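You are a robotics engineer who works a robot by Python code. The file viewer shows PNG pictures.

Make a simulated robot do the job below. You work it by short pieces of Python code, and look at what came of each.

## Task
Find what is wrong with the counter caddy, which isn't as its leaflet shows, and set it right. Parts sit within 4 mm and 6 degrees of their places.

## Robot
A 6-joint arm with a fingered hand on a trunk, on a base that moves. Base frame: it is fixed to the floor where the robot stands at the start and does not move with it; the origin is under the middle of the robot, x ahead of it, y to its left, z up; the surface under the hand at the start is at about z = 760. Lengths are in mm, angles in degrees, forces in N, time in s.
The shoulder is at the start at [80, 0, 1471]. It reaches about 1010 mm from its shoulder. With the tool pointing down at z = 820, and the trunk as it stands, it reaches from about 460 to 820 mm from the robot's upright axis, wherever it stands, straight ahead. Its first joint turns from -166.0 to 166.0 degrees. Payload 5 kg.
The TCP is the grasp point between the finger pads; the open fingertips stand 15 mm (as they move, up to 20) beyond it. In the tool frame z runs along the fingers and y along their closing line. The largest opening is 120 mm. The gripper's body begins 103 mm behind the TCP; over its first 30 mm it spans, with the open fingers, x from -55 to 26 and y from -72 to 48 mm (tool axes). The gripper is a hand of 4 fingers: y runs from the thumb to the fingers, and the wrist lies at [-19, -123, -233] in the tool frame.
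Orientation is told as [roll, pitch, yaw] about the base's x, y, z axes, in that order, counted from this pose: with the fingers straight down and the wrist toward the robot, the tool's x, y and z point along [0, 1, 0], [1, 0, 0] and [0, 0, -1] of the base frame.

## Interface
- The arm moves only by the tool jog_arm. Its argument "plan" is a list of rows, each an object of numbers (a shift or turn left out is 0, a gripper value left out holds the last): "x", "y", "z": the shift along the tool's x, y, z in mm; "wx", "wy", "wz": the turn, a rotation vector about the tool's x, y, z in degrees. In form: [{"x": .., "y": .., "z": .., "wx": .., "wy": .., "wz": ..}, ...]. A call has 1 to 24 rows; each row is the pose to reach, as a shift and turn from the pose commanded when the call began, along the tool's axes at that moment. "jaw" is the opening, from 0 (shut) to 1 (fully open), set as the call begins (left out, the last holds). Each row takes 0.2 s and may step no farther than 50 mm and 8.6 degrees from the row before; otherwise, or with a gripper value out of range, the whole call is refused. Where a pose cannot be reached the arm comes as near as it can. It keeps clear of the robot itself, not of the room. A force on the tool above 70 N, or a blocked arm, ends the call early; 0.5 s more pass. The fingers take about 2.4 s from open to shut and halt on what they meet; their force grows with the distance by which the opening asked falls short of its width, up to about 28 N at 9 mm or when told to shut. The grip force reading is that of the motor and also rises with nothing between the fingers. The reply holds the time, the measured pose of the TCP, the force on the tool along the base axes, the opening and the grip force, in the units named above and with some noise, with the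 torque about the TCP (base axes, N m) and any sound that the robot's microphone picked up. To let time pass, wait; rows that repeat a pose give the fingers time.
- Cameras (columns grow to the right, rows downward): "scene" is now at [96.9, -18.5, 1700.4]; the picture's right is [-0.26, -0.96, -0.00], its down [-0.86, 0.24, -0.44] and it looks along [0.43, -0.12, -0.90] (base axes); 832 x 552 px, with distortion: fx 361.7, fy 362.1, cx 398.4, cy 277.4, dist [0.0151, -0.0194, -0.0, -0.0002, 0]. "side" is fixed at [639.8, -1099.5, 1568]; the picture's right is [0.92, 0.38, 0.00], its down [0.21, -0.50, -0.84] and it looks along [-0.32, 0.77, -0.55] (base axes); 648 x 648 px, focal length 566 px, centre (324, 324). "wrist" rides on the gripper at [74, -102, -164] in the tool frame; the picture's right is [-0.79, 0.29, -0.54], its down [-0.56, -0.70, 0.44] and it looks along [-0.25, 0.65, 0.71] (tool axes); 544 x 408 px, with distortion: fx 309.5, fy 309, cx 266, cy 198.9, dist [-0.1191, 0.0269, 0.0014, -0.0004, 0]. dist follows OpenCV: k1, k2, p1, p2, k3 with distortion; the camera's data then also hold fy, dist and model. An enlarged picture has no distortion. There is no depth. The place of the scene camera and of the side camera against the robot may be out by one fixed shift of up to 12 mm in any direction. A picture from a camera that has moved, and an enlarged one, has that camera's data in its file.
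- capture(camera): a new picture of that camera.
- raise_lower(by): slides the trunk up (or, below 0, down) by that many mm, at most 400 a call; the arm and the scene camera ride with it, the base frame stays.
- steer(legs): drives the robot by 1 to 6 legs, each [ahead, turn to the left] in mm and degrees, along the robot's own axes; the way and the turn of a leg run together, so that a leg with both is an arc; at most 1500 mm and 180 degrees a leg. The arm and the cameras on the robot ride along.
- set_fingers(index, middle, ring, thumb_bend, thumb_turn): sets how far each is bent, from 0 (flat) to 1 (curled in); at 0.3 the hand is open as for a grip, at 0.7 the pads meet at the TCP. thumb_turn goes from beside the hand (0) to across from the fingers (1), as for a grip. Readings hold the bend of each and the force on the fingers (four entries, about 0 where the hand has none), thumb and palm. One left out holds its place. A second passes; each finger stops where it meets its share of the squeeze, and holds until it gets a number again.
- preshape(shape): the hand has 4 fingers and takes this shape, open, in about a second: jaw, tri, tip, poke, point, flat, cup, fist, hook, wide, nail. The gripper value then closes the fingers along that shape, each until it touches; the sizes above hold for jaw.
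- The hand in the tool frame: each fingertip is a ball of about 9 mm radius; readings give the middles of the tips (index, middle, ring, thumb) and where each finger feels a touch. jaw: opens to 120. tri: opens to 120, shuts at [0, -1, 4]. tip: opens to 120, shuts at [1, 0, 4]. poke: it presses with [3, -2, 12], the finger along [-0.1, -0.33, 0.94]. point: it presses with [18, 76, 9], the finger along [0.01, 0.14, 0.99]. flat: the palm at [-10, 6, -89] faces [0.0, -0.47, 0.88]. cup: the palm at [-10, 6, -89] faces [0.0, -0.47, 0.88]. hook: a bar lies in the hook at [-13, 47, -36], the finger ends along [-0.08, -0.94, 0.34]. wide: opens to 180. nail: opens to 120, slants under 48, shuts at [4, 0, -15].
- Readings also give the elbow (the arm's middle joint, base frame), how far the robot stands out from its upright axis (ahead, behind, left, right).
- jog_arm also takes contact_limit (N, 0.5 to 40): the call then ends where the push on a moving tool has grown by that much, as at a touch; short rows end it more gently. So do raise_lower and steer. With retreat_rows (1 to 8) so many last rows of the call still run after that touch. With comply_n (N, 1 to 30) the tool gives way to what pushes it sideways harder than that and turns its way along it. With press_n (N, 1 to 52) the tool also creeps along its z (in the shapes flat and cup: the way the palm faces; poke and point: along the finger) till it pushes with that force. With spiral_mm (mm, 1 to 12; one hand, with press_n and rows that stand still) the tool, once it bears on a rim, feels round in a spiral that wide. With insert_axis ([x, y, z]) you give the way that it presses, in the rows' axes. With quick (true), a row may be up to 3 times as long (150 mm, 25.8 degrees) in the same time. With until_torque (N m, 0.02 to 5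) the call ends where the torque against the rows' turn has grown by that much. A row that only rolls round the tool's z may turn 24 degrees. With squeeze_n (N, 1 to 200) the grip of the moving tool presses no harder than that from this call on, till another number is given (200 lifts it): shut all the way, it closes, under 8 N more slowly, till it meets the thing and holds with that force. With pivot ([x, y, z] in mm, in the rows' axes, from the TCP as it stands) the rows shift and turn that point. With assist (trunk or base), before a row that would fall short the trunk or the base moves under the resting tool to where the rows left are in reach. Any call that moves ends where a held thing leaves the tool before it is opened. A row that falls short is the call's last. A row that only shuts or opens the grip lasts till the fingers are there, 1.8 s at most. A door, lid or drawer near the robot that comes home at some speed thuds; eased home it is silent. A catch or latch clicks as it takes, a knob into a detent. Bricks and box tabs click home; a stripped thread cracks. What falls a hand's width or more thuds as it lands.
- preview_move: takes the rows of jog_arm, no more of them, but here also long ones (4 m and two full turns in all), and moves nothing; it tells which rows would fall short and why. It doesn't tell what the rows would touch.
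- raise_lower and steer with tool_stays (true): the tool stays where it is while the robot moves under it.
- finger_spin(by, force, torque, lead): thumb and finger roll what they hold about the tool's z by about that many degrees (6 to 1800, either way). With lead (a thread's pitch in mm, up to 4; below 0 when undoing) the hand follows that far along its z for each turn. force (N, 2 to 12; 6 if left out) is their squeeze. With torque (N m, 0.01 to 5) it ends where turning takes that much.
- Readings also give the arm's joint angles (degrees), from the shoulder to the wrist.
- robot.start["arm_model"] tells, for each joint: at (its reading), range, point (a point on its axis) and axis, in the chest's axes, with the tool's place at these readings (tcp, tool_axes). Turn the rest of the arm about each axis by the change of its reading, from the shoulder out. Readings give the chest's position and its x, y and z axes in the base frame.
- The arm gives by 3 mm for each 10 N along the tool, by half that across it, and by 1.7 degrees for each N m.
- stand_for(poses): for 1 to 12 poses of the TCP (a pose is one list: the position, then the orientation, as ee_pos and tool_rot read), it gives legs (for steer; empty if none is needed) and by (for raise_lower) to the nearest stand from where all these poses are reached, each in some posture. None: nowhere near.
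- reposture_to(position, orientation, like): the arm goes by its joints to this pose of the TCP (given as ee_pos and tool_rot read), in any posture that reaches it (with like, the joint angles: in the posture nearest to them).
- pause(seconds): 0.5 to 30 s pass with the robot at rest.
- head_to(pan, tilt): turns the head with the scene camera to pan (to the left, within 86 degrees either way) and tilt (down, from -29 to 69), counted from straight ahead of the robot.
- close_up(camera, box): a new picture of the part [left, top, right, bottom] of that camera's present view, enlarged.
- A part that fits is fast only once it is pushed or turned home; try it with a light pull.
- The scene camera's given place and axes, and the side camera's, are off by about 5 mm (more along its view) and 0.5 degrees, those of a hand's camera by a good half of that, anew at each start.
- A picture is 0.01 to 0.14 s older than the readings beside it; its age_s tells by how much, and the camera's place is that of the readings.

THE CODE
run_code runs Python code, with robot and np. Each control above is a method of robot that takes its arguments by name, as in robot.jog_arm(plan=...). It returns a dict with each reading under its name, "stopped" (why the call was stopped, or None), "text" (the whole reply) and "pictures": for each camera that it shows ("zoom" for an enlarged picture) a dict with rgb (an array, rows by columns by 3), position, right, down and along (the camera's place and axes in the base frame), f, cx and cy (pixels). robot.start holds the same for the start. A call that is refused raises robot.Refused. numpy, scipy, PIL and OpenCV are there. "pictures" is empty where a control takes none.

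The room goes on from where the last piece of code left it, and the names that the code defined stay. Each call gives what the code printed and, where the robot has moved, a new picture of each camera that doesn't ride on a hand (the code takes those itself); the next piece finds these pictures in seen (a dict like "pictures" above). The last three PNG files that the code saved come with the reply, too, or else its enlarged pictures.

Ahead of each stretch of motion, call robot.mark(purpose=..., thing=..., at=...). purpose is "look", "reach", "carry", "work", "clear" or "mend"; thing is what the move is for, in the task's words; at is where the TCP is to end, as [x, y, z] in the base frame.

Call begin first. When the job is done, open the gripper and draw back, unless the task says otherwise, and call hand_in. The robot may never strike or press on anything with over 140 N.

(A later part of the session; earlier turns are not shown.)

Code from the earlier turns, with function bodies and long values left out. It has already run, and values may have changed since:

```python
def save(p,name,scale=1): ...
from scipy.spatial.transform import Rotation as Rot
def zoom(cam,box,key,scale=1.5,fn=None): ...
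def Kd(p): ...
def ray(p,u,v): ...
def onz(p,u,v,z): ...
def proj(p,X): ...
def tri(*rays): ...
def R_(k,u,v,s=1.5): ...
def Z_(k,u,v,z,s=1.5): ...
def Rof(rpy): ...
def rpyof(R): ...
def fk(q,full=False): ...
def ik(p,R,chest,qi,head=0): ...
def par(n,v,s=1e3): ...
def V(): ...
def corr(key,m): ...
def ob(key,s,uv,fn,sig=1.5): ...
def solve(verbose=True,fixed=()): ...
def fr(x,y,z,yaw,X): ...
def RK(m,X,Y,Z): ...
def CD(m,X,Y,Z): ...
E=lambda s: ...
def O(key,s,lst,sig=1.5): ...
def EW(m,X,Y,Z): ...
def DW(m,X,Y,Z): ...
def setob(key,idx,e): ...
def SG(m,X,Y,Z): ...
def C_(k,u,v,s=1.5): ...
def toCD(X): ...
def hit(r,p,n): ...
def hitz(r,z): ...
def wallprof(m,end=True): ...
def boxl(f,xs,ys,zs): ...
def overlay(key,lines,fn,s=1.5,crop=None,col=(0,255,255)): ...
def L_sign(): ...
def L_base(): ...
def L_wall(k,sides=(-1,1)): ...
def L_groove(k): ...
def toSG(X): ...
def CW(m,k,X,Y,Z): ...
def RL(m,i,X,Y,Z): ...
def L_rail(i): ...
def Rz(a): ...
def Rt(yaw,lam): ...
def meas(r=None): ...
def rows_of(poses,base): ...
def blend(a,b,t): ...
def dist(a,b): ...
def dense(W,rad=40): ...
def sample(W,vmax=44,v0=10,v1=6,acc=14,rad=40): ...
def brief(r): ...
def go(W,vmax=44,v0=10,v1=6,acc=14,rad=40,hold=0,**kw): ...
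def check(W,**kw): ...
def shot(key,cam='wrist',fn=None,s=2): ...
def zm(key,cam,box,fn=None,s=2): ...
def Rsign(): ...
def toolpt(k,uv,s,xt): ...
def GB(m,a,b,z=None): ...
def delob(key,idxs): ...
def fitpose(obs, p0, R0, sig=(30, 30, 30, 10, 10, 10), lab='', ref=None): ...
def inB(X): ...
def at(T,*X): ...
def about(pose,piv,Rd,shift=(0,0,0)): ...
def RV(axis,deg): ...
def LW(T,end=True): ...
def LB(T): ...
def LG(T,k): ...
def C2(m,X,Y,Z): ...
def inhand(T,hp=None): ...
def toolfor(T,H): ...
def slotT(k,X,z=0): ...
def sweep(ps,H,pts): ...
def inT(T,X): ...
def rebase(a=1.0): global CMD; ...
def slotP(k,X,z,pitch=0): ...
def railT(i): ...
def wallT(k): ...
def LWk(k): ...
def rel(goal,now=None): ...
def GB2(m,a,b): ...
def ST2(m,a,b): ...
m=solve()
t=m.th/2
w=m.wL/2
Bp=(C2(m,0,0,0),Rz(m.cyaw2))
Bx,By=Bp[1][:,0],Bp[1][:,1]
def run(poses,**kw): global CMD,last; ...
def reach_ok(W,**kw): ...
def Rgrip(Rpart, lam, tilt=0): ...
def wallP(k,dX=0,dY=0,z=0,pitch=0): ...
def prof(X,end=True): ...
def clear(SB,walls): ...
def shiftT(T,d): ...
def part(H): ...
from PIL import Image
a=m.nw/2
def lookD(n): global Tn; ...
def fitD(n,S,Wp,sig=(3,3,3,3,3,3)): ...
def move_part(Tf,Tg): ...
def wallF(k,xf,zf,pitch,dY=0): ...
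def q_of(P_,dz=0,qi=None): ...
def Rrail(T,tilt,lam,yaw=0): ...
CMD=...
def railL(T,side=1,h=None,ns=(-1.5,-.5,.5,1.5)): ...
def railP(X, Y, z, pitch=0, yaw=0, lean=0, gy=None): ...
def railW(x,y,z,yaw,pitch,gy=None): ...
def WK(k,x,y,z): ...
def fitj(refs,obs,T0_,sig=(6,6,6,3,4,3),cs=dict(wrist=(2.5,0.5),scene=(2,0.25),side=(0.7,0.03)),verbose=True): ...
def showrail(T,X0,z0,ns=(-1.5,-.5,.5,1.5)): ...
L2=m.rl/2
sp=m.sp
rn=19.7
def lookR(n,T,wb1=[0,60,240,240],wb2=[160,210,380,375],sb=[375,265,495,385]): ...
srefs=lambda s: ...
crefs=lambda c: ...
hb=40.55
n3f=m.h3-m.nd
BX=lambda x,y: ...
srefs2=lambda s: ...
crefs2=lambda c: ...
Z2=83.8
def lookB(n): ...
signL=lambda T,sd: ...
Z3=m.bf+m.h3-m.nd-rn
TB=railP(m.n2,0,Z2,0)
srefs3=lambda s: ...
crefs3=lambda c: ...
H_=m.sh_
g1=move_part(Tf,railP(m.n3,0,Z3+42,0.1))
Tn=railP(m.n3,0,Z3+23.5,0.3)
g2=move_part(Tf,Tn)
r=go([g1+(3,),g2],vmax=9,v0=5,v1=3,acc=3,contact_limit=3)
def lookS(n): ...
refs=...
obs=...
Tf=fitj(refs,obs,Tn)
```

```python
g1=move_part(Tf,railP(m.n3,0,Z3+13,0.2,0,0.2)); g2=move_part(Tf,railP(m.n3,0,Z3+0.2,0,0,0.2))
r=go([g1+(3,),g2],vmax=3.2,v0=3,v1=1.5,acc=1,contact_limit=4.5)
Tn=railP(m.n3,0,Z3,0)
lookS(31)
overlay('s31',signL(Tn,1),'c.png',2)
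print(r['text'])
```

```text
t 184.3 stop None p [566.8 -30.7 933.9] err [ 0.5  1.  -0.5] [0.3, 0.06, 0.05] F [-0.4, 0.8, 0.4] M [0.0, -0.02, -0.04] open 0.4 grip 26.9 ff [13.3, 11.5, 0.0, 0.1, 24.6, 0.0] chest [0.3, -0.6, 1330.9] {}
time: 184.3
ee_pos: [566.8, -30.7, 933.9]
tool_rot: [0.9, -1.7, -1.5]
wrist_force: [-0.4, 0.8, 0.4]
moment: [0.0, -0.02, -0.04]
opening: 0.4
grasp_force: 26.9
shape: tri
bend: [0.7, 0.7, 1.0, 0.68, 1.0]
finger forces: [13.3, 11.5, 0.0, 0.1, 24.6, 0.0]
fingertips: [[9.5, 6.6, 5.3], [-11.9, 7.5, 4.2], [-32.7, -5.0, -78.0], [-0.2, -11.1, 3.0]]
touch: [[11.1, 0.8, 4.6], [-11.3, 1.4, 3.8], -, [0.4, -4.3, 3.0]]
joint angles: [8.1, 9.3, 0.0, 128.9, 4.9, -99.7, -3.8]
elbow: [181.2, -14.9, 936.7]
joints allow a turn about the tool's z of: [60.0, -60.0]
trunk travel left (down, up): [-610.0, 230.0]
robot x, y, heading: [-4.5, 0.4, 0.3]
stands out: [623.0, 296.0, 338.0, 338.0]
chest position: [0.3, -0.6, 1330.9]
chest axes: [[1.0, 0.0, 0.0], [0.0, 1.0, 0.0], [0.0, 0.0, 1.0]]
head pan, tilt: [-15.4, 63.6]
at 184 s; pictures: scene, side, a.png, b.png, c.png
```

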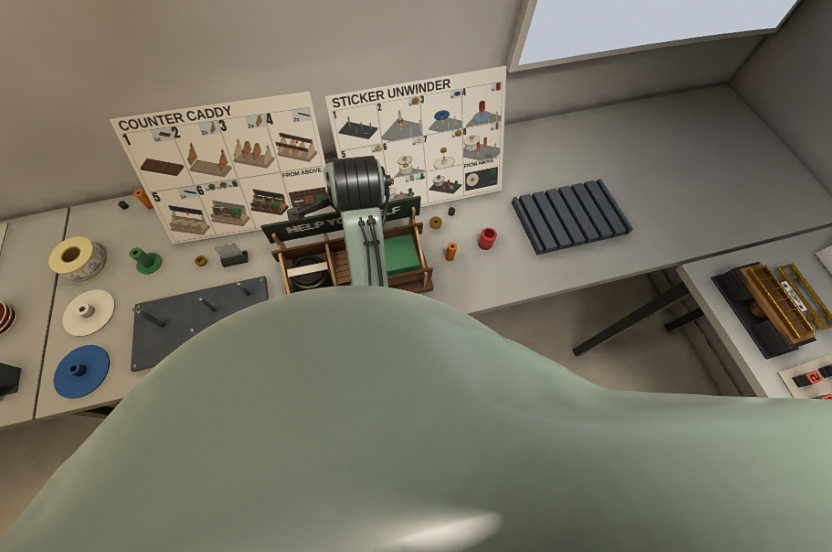

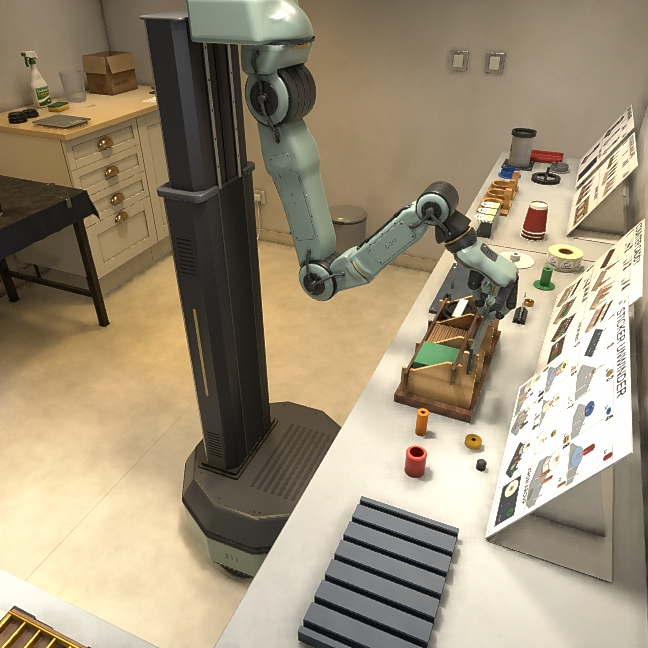

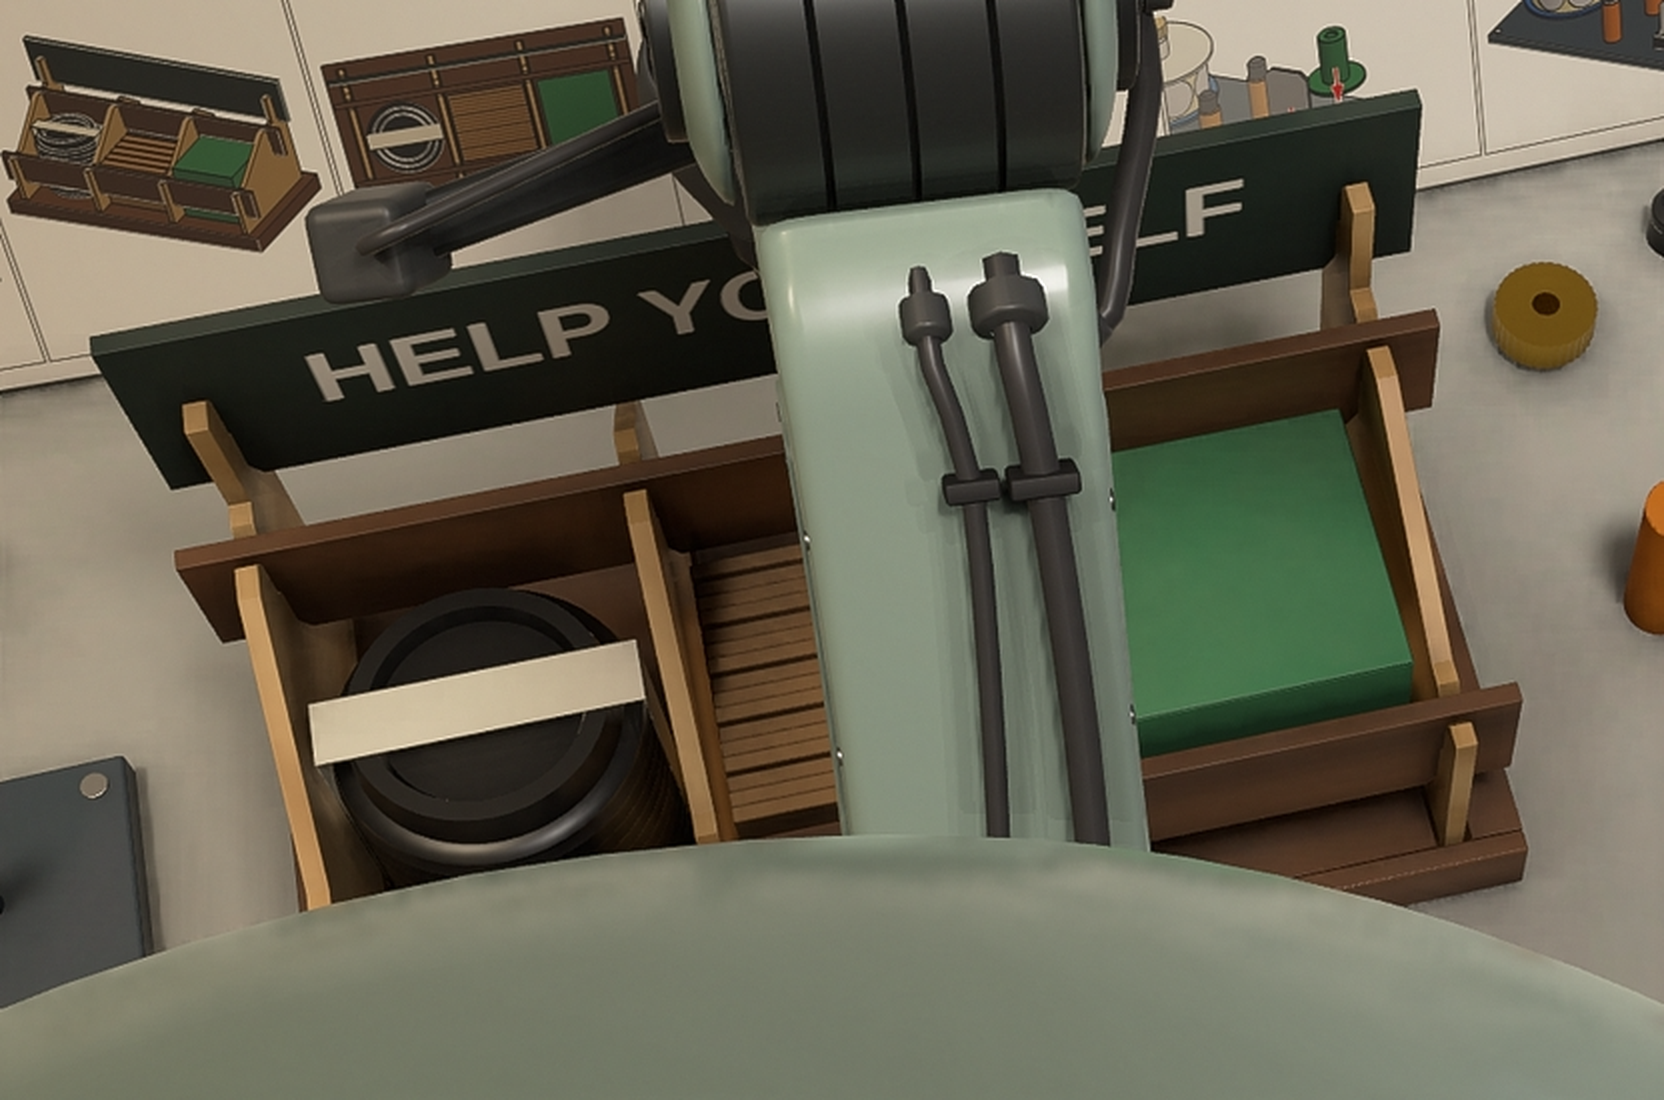

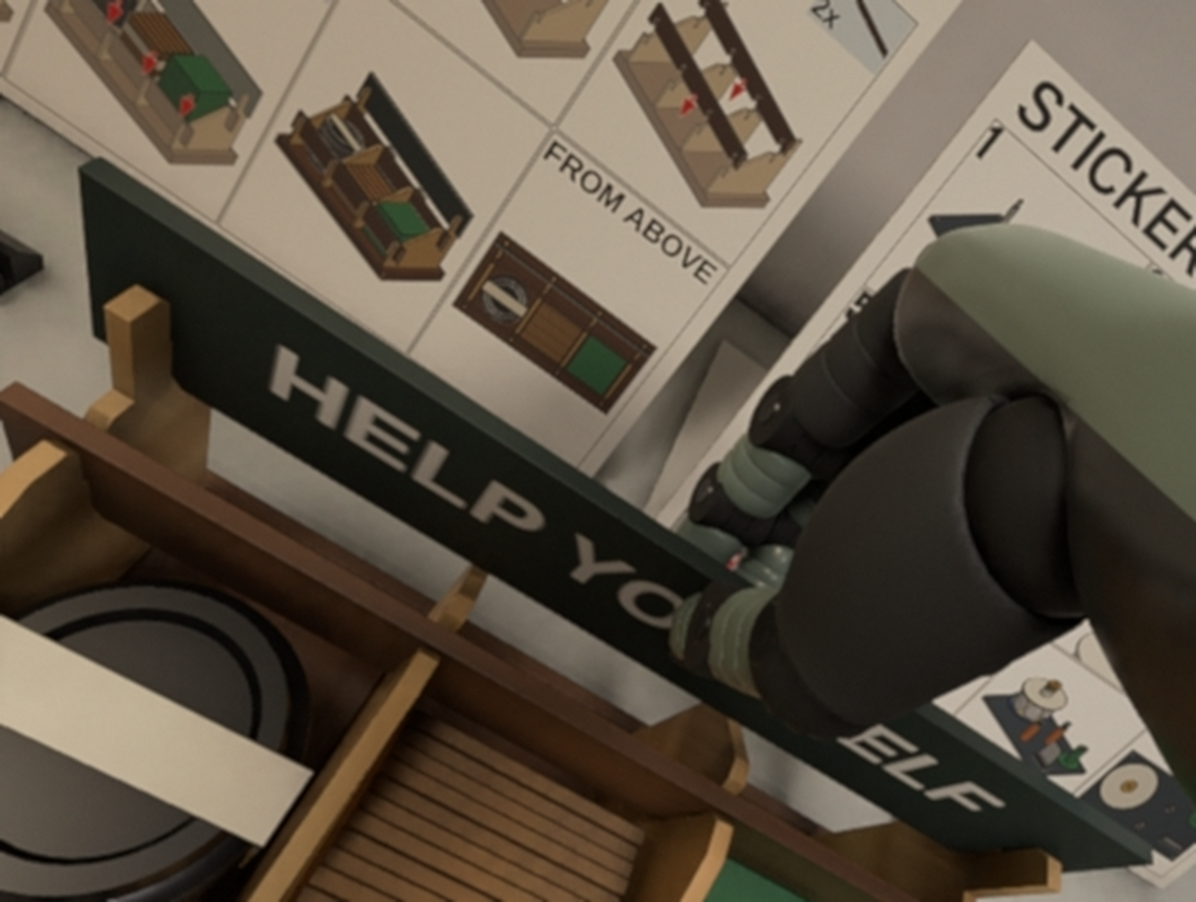

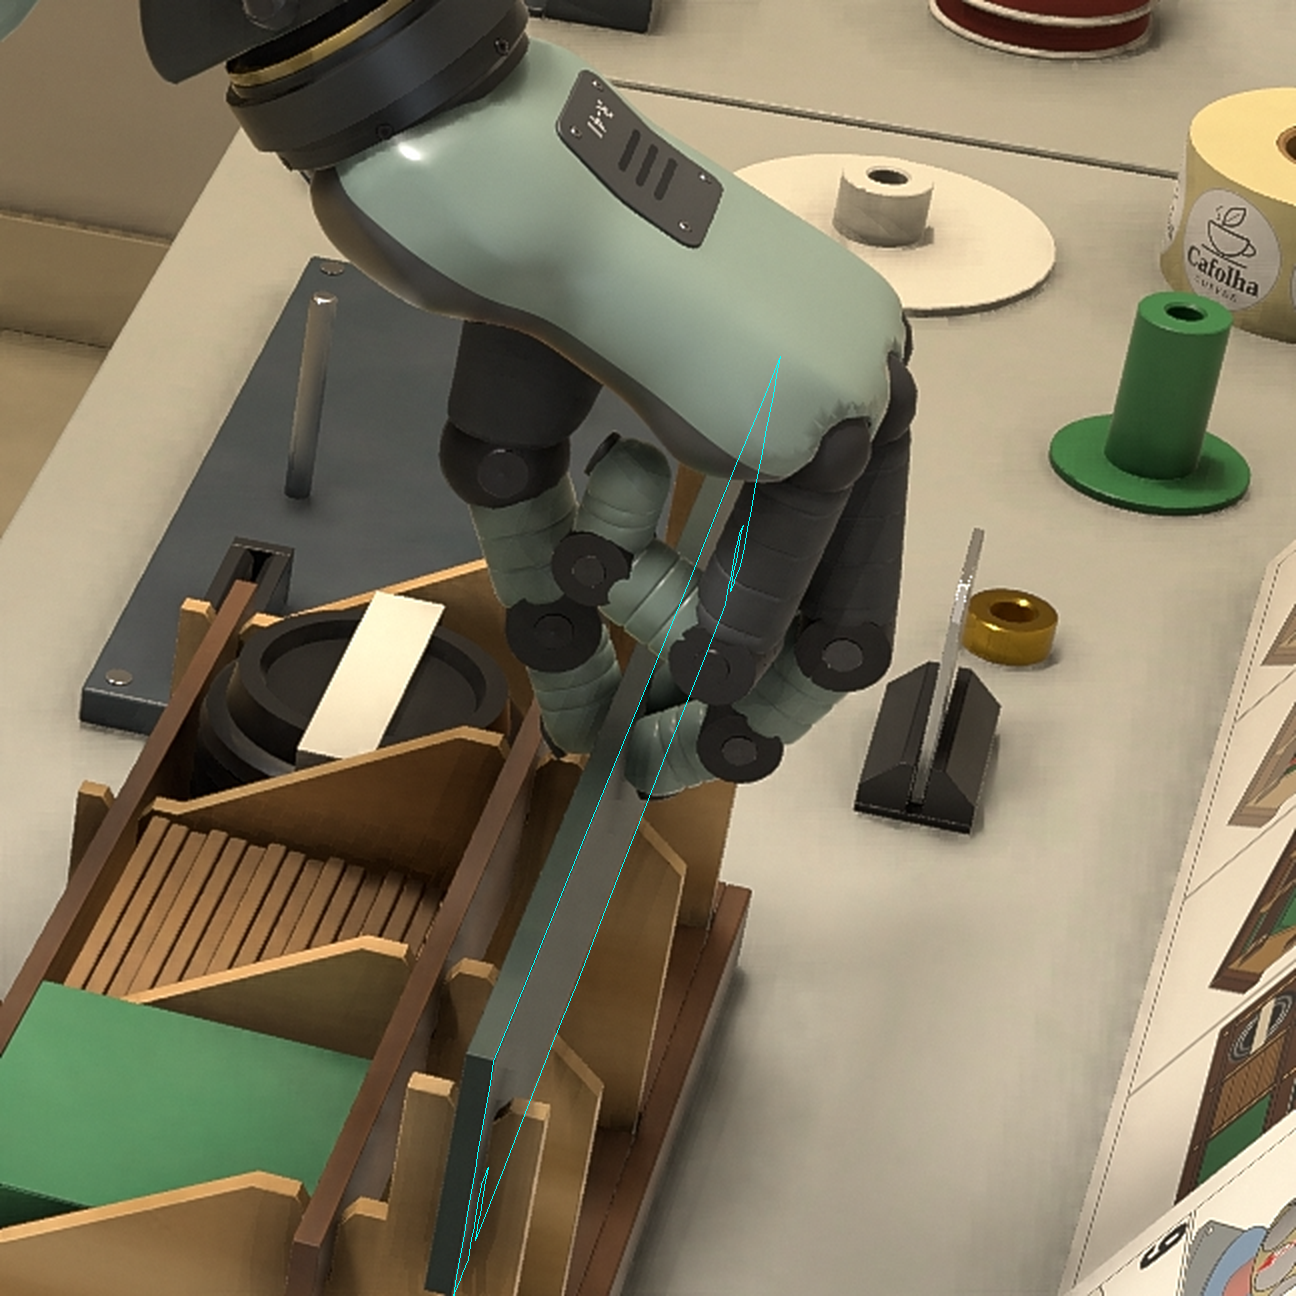

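```python
p0,R0=CMD
W1=[(p0+np.array([0,0,36.]),R0)]
W2=[(p0+np.array([-20,-10,58.]),RV(By,-7)@R0,25),(np.array([470,-290,1000.]),Rrail(Bp,-12,0,-20))]
assert reach_ok(W1+W2)
robot.mark(purpose='clear',thing='sign of the counter caddy',at=W2[-1][0].tolist())
r=run([tuple(CMD)]*2+sample([tuple(CMD)]+W1,20,6,16,7,10),jaw=0.22)
r=go(W2,vmax=36,v0=14,v1=8,acc=10,jaw=1.0)
zm('c32','scene',[250,185,450,317],'a.png',2)
zm('s32','side',[375,270,525,425],'b0.png',2)
overlay('s32',signL(railP(m.n3,0,Z3,0),1)+railL(railP(m.n2,0,Z2,0),1)+railL(railP(m.n1,0,43.7,0),1)+sum([LWk(k) for k in range(4)],[]),'b.png',2)
print(r['text'])
```

```text
11 rows: every row is in reach
t 187.0 stop None p [565.9 -31.5 969.9] err [-0.4  0.2 -0.5] [0.31, 0.16, 0.15] F [-1.2, -0.1, 0.8] M [0.04, 0.04, 0.01] open 24.3 grip 0.0 ff [0.1, 0.0, 0.0, 0.0, 0.1, 0.0] chest [0.3, -0.5, 1330.9] {}
t 189.7 stop None p [ 469.4 -289.7  999. ] err [-0.6  0.3 -1. ] [-0.2, -0.24, 0.1] F [0.1, 0.1, 0.8] M [0.0, -0.01, -0.01] open 114.1 grip 0.0 ff [0.1, 0.0, 0.0, 0.0, 0.0, 0.1] chest [0.3, -0.6, 1330.9] {}
time: 189.7
ee_pos: [469.4, -289.7, 999.0]
tool_rot: [-0.1, -12.3, -22.0]
wrist_force: [0.1, 0.1, 0.8]
moment: [0.0, -0.01, -0.01]
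opening: 114.1
grasp_force: 0.0
shape: tri
bend: [0.3, 0.3, 0.95, 0.34, 0.97]
finger forces: [0.1, 0.0, 0.0, 0.0, 0.0, 0.1]
fingertips: [[11.7, 68.4, 4.1], [-11.0, 69.1, 4.8], [-32.1, -8.4, -65.6], [0.3, -68.9, 1.7]]
joint angles: [47.4, 10.7, 0.0, 136.0, 19.2, -99.9, -13.9]
elbow: [155.8, -84.5, 939.4]
joints allow a turn about the tool's z of: [70.0, -50.0]
trunk travel left (down, up): [-610.0, 230.0]
robot x, y, heading: [-4.5, 0.4, 0.3]
stands out: [551.0, 296.0, 338.0, 350.0]
chest position: [0.3, -0.6, 1330.9]
chest axes: [[1.0, 0.0, 0.0], [0.0, 1.0, 0.0001], [0.0, -0.0001, 1.0]]
head pan, tilt: [-15.4, 63.6]
at 191 s; pictures: scene, side, a.png, b0.png, b.png
```

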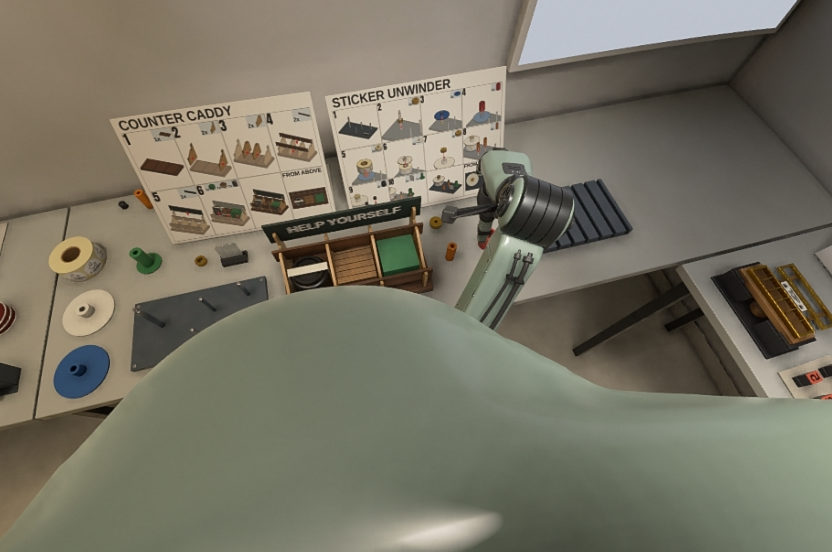

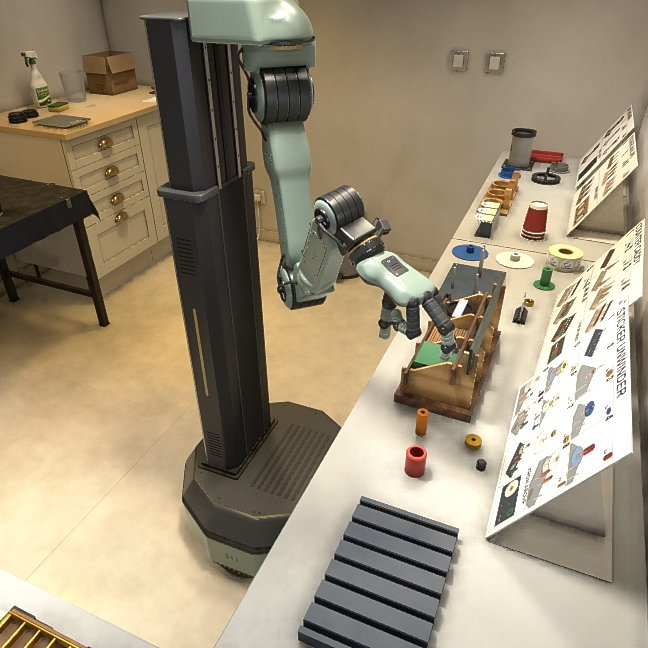

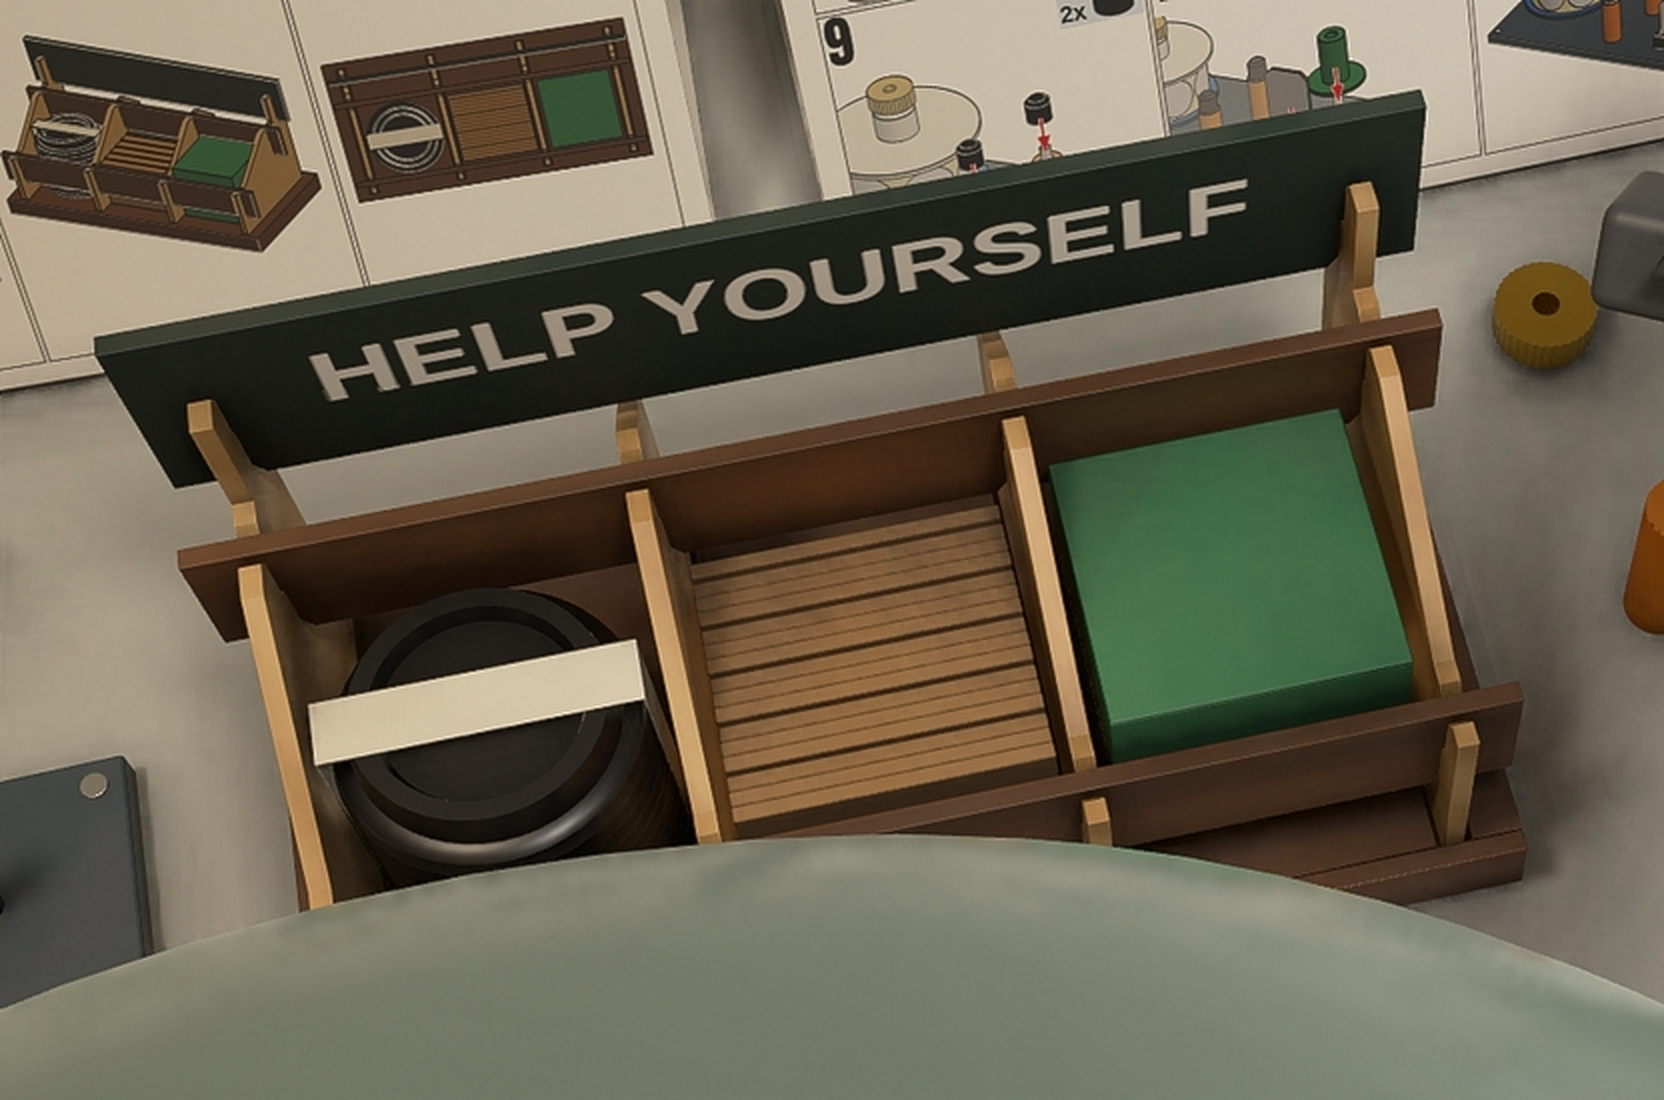

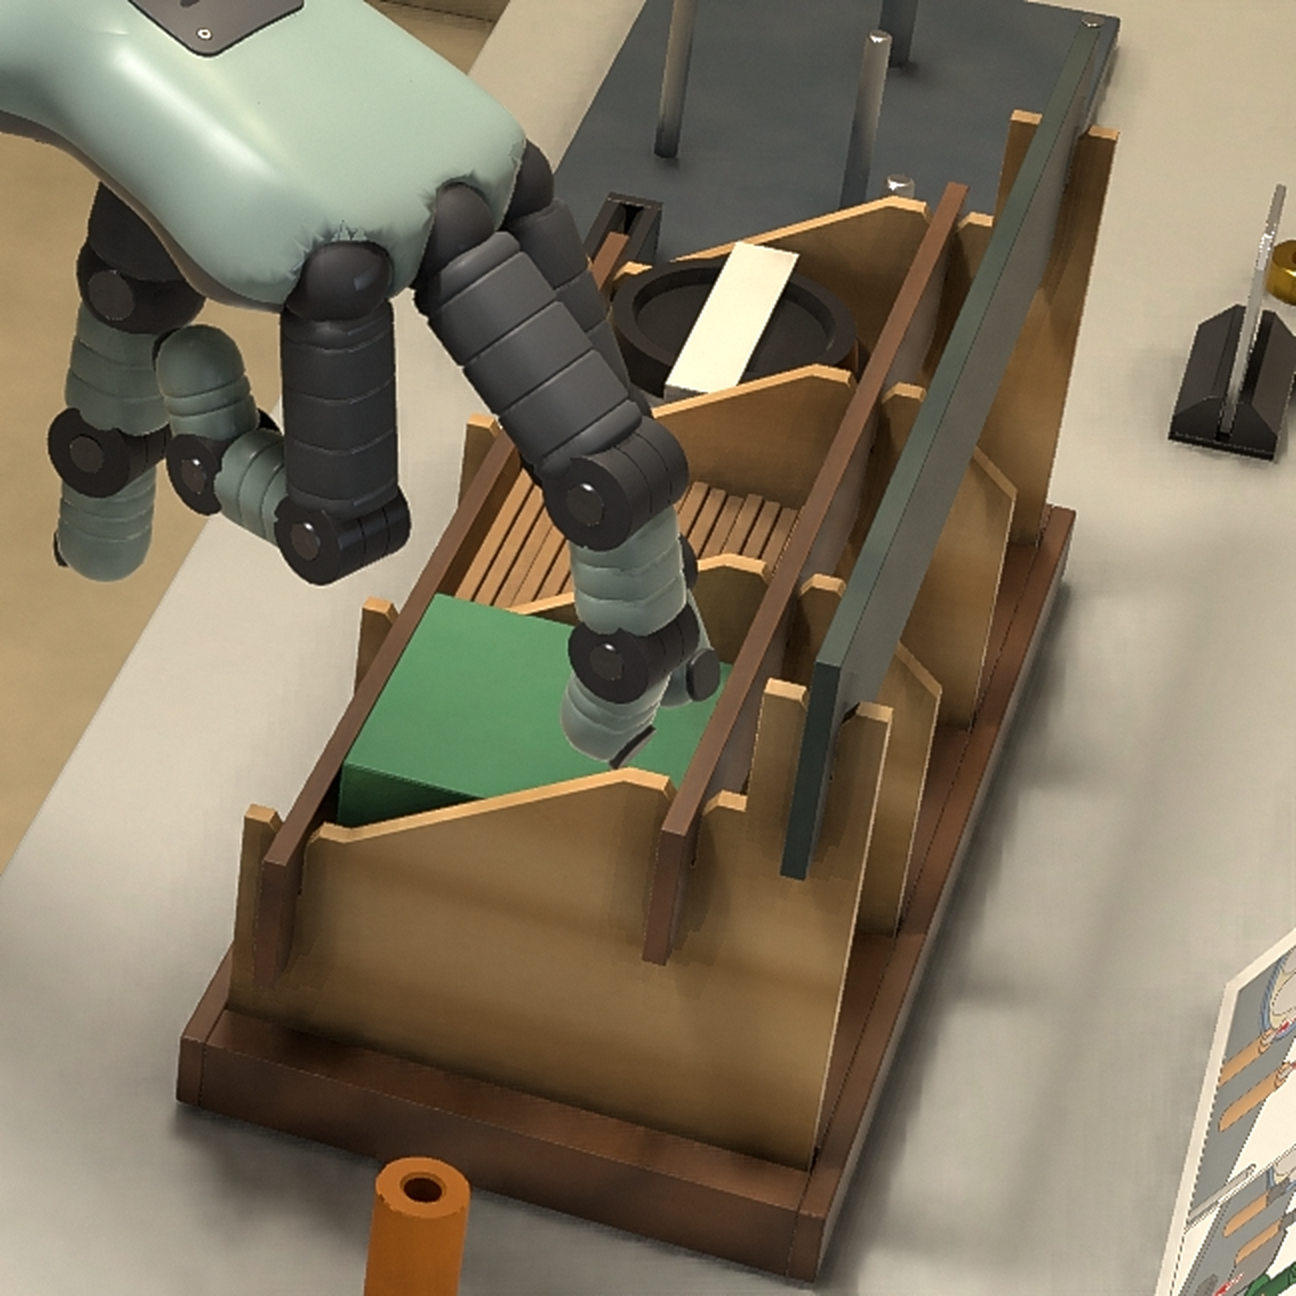

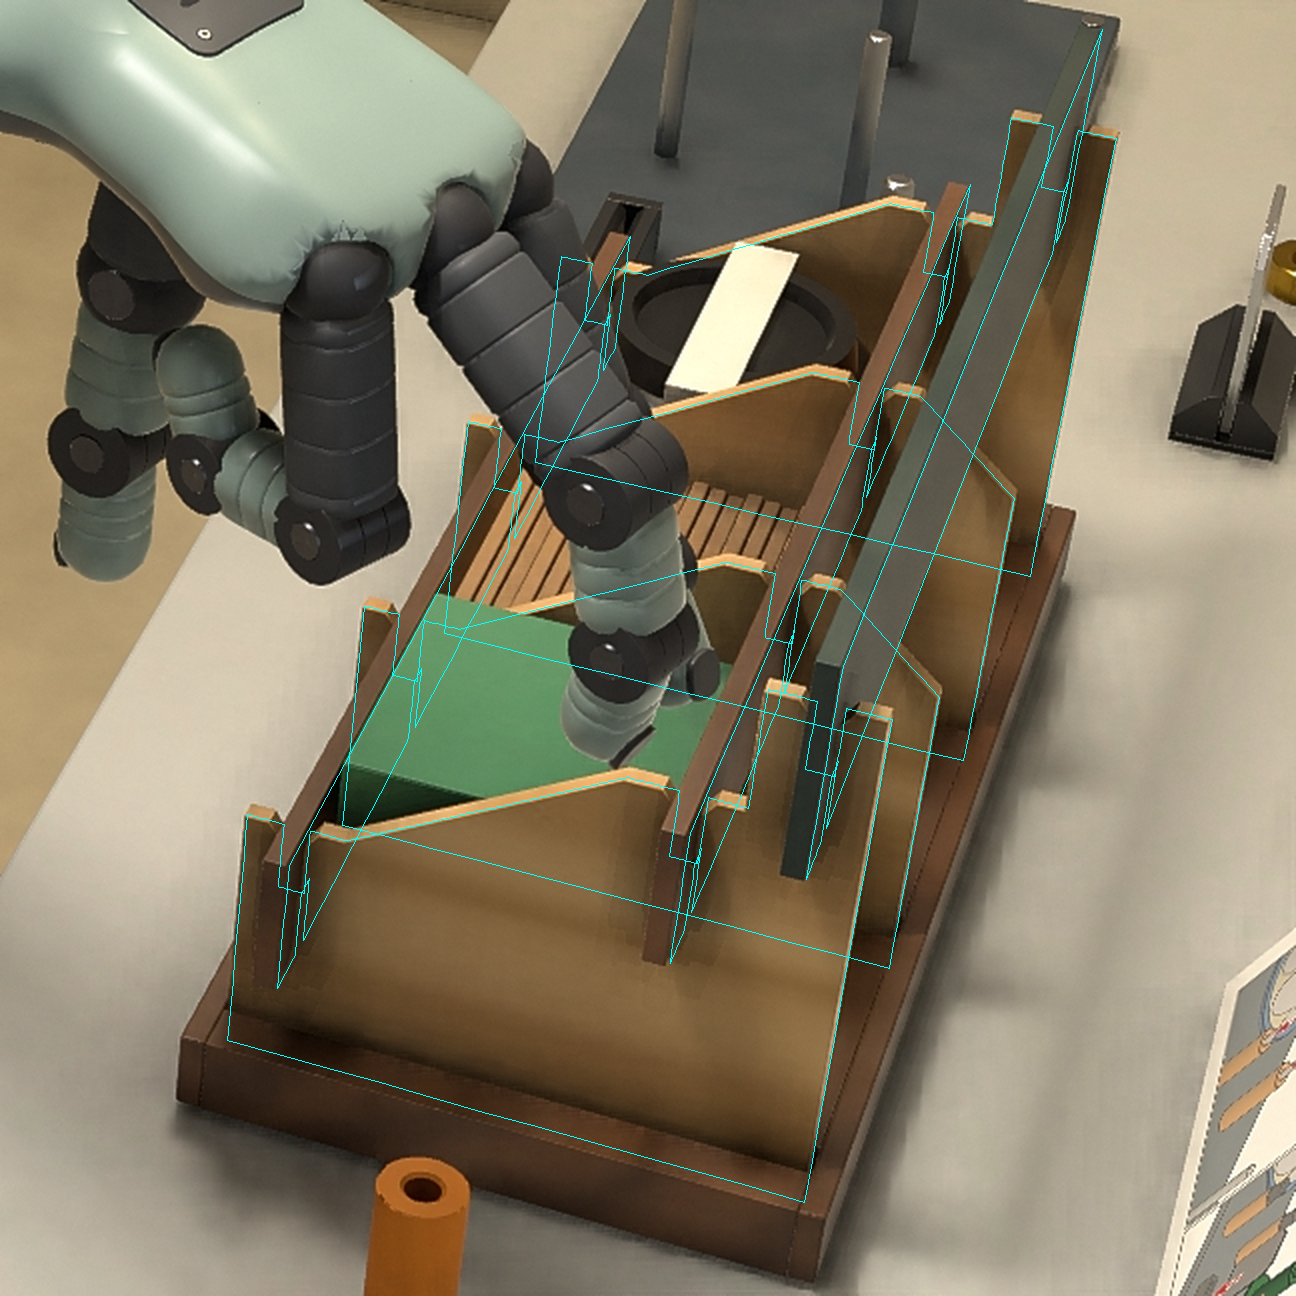

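```python
refs=crefs3('c32')
# lid band (top corners), stirrers, sugar box
obsL=[('c32',(308,704),(9.5,42,0)),('c32',(635,641),(9.5,-42,0)),('c32',(644,698),(-9.5,-42,0)),('c32',(317,765),(-9.5,42,0)),('s32',(737,241),(-9.5,42,0)),('s32',(799,254),(9.5,42,0)),('s32',(666,385),(-9.5,-42,0))]
sref=[('s32',(246,817),WK(3,-w,-t,m.h1)),('s32',(765,692),WK(3,m.xt,-t,m.h3)),('s32',(889,721),WK(3,w,-t,m.h3)),('s32',(1012,119),WK(0,m.xt,-t,m.h3)),('s32',(1117,140),WK(0,w,-t,m.h3))]
TL=fitj(refs+sref,obsL,(at(Bp,-14,99.7,102),Bp[1]),sig=(8,8,5,0.2,0.2,5))
print('lids',inB(TL[0]),Rot.from_matrix(Bp[1].T@TL[1]).as_euler('xyz',degrees=True))
obsB=[('c32',(1048,465),(hb,hb,0)),('c32',(1339,409),(hb,-hb,0)),('c32',(1412,661),(-hb,-hb,0)),('c32',(1113,721),(-hb,hb,0)),('s32',(436,594),(-hb,hb,0)),('s32',(343,764),(-hb,-hb,0))]
TBx=fitj(refs+sref,obsB,(at(Bp,-14,-99.7,96.6),Bp[1]),sig=(8,8,3,0.2,0.2,5))
print('box',inB(TBx[0]),Rot.from_matrix(Bp[1].T@TBx[1]).as_euler('xyz',degrees=True))
s0=np.asarray(robot.start['pictures']['side']['rgb']).astype(np.uint8); s1=np.asarray(robot.capture(camera='side')['pictures']['side']['rgb']).astype(np.uint8)
im=Image.fromarray(np.hstack([s0[110:648,280:648],s1[110:648,280:648]])); im.resize((im.width*2,im.height*2),Image.LANCZOS).save('a.png')
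zm('leaf','scene',[105,85,345,250],'b.png',2)
```

```text
ref res [1.0, 0.3, 1.1, 0.6, 1.0, 0.5, 0.6, 0.6, 0.5, 1.0, 1.1, 1.6, 0.5, 1.2, 1.1, 0.9, 1.2]
obs res [1.2, 2.1, 1.1, 0.9, 1.3, 1.2, 1.2]
sd [0.28, 0.35, 0.42, 0.21, 0.2, 0.3]
lids [-14.  100.4 103.5] [0.2 0.  0.3]
ref res [1.1, 0.2, 0.8, 0.6, 0.9, 0.5, 0.7, 1.0, 0.5, 1.0, 1.2, 1.7, 0.4, 0.9, 0.8, 1.1, 1.4]
obs res [0.6, 0.7, 0.9, 1.7, 0.0, 0.8]
sd [0.27, 0.32, 0.4, 0.18, 0.19, 0.25]
box [-13.8 -99.   97.2] [0. 0. 0.]
at 195 s; pictures: a.png, b.png
```

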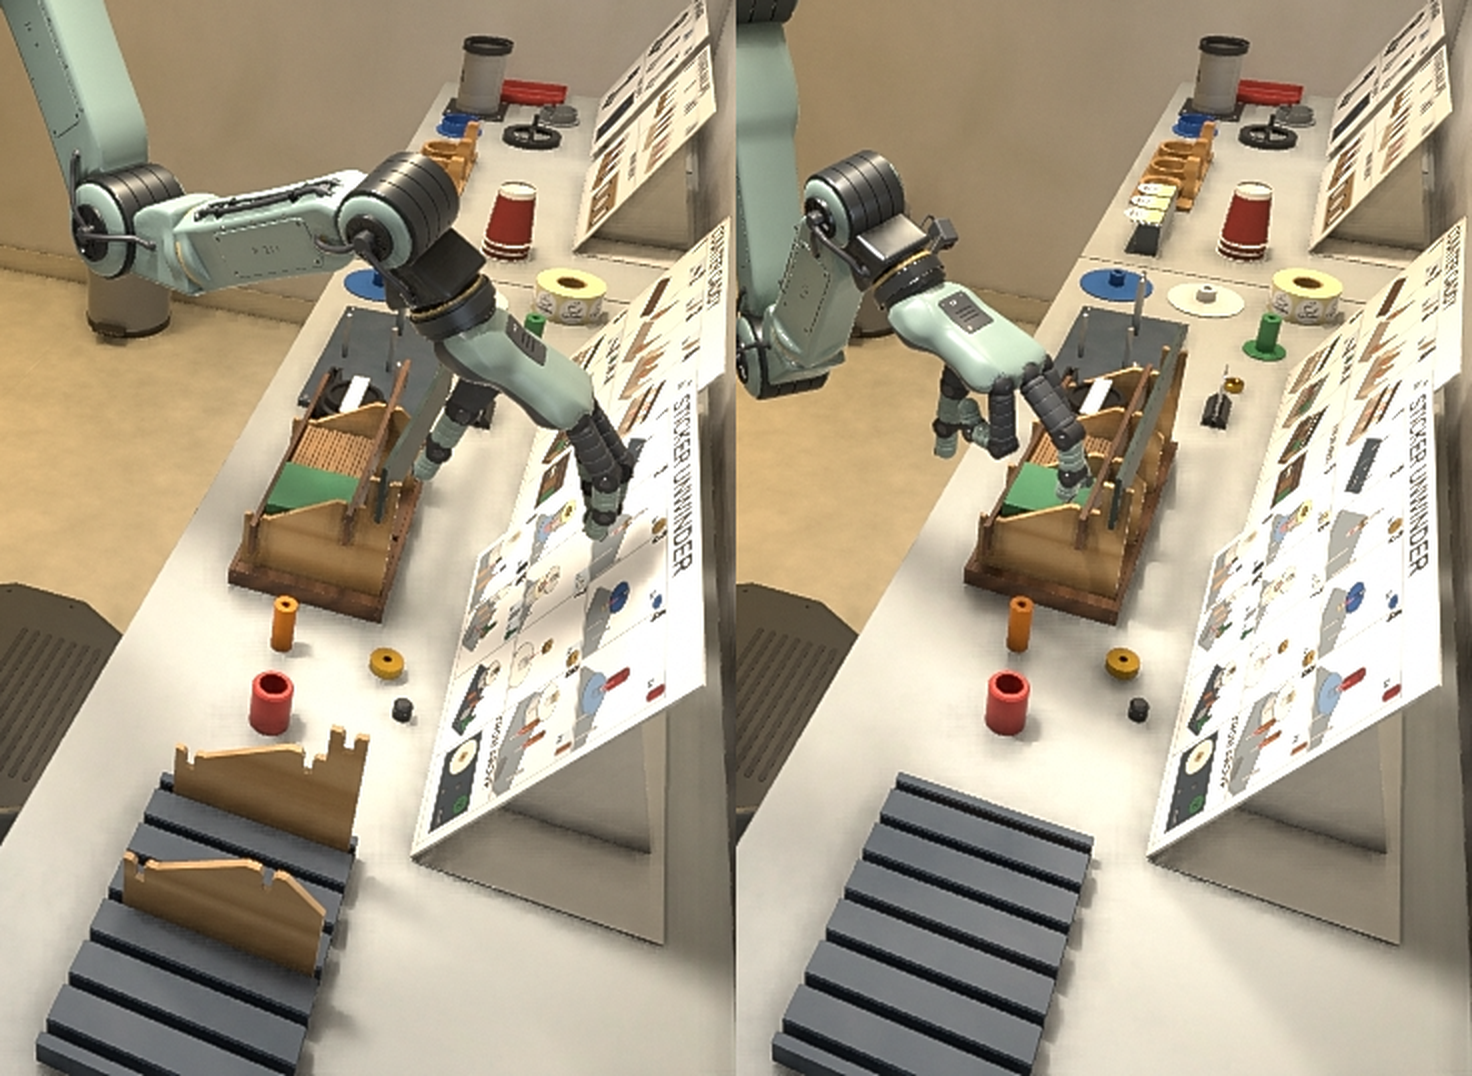

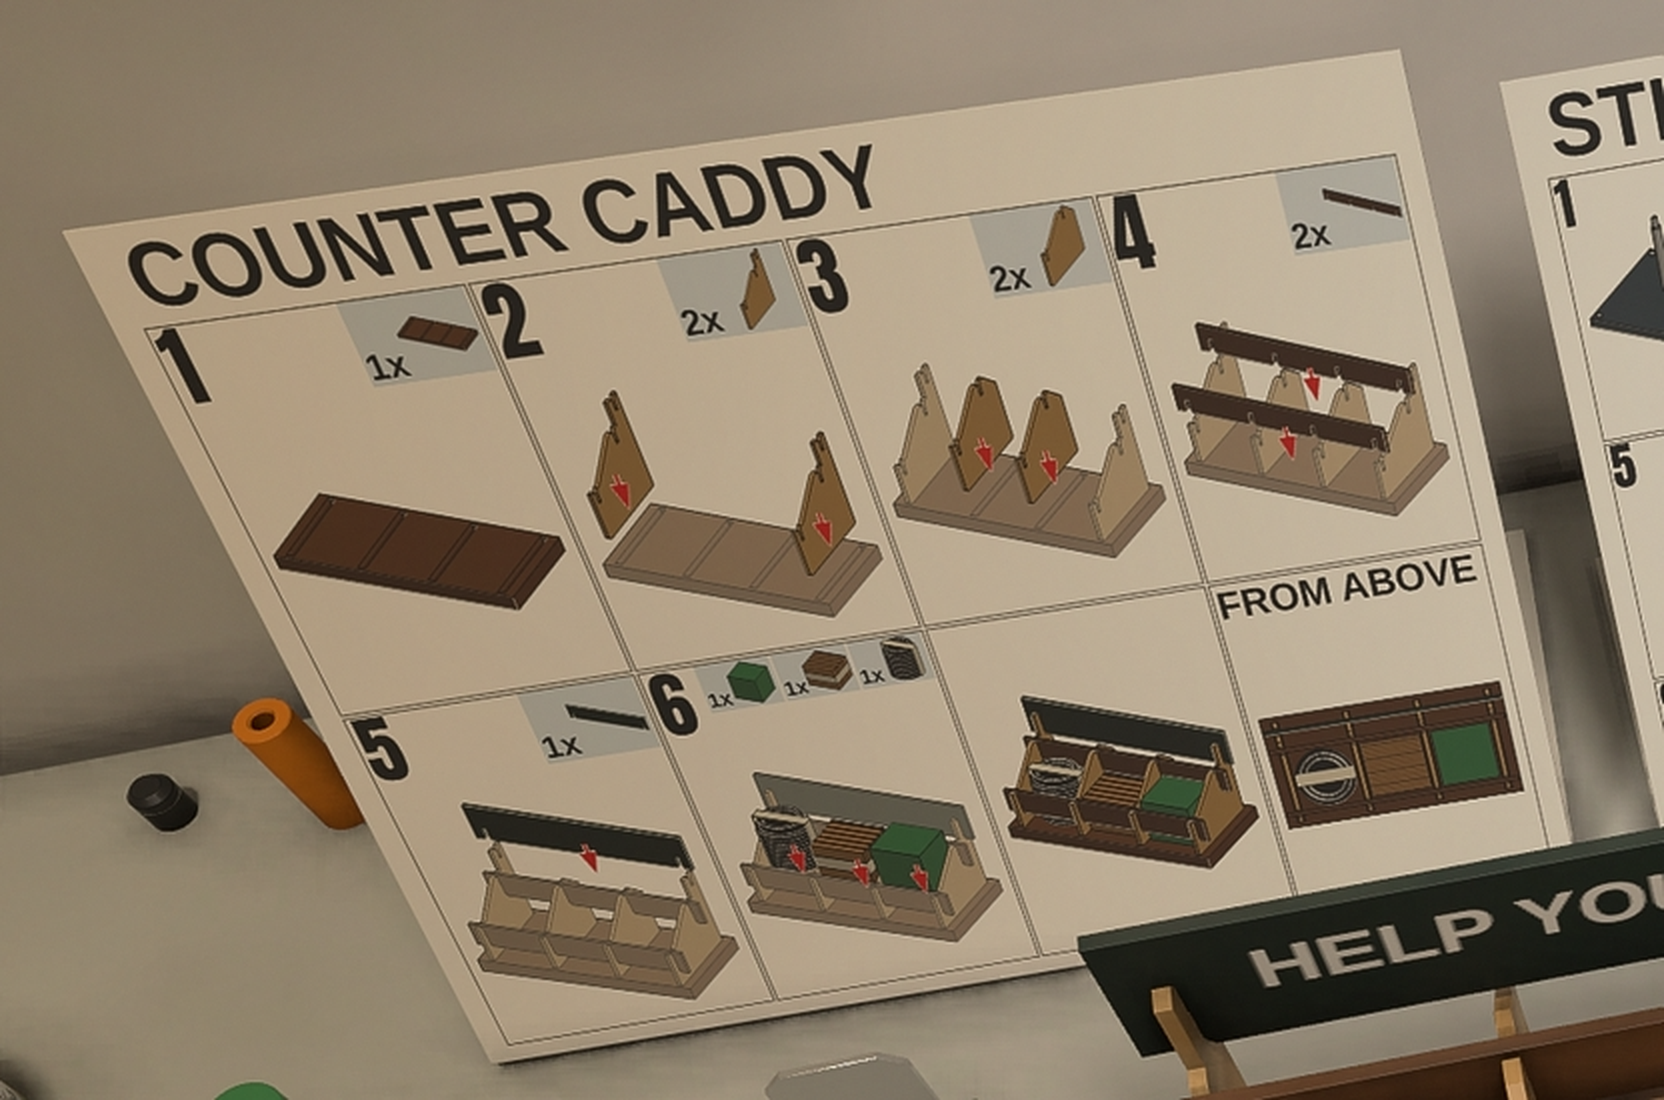

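Request:
hand_in()

```text
Handed in.
```

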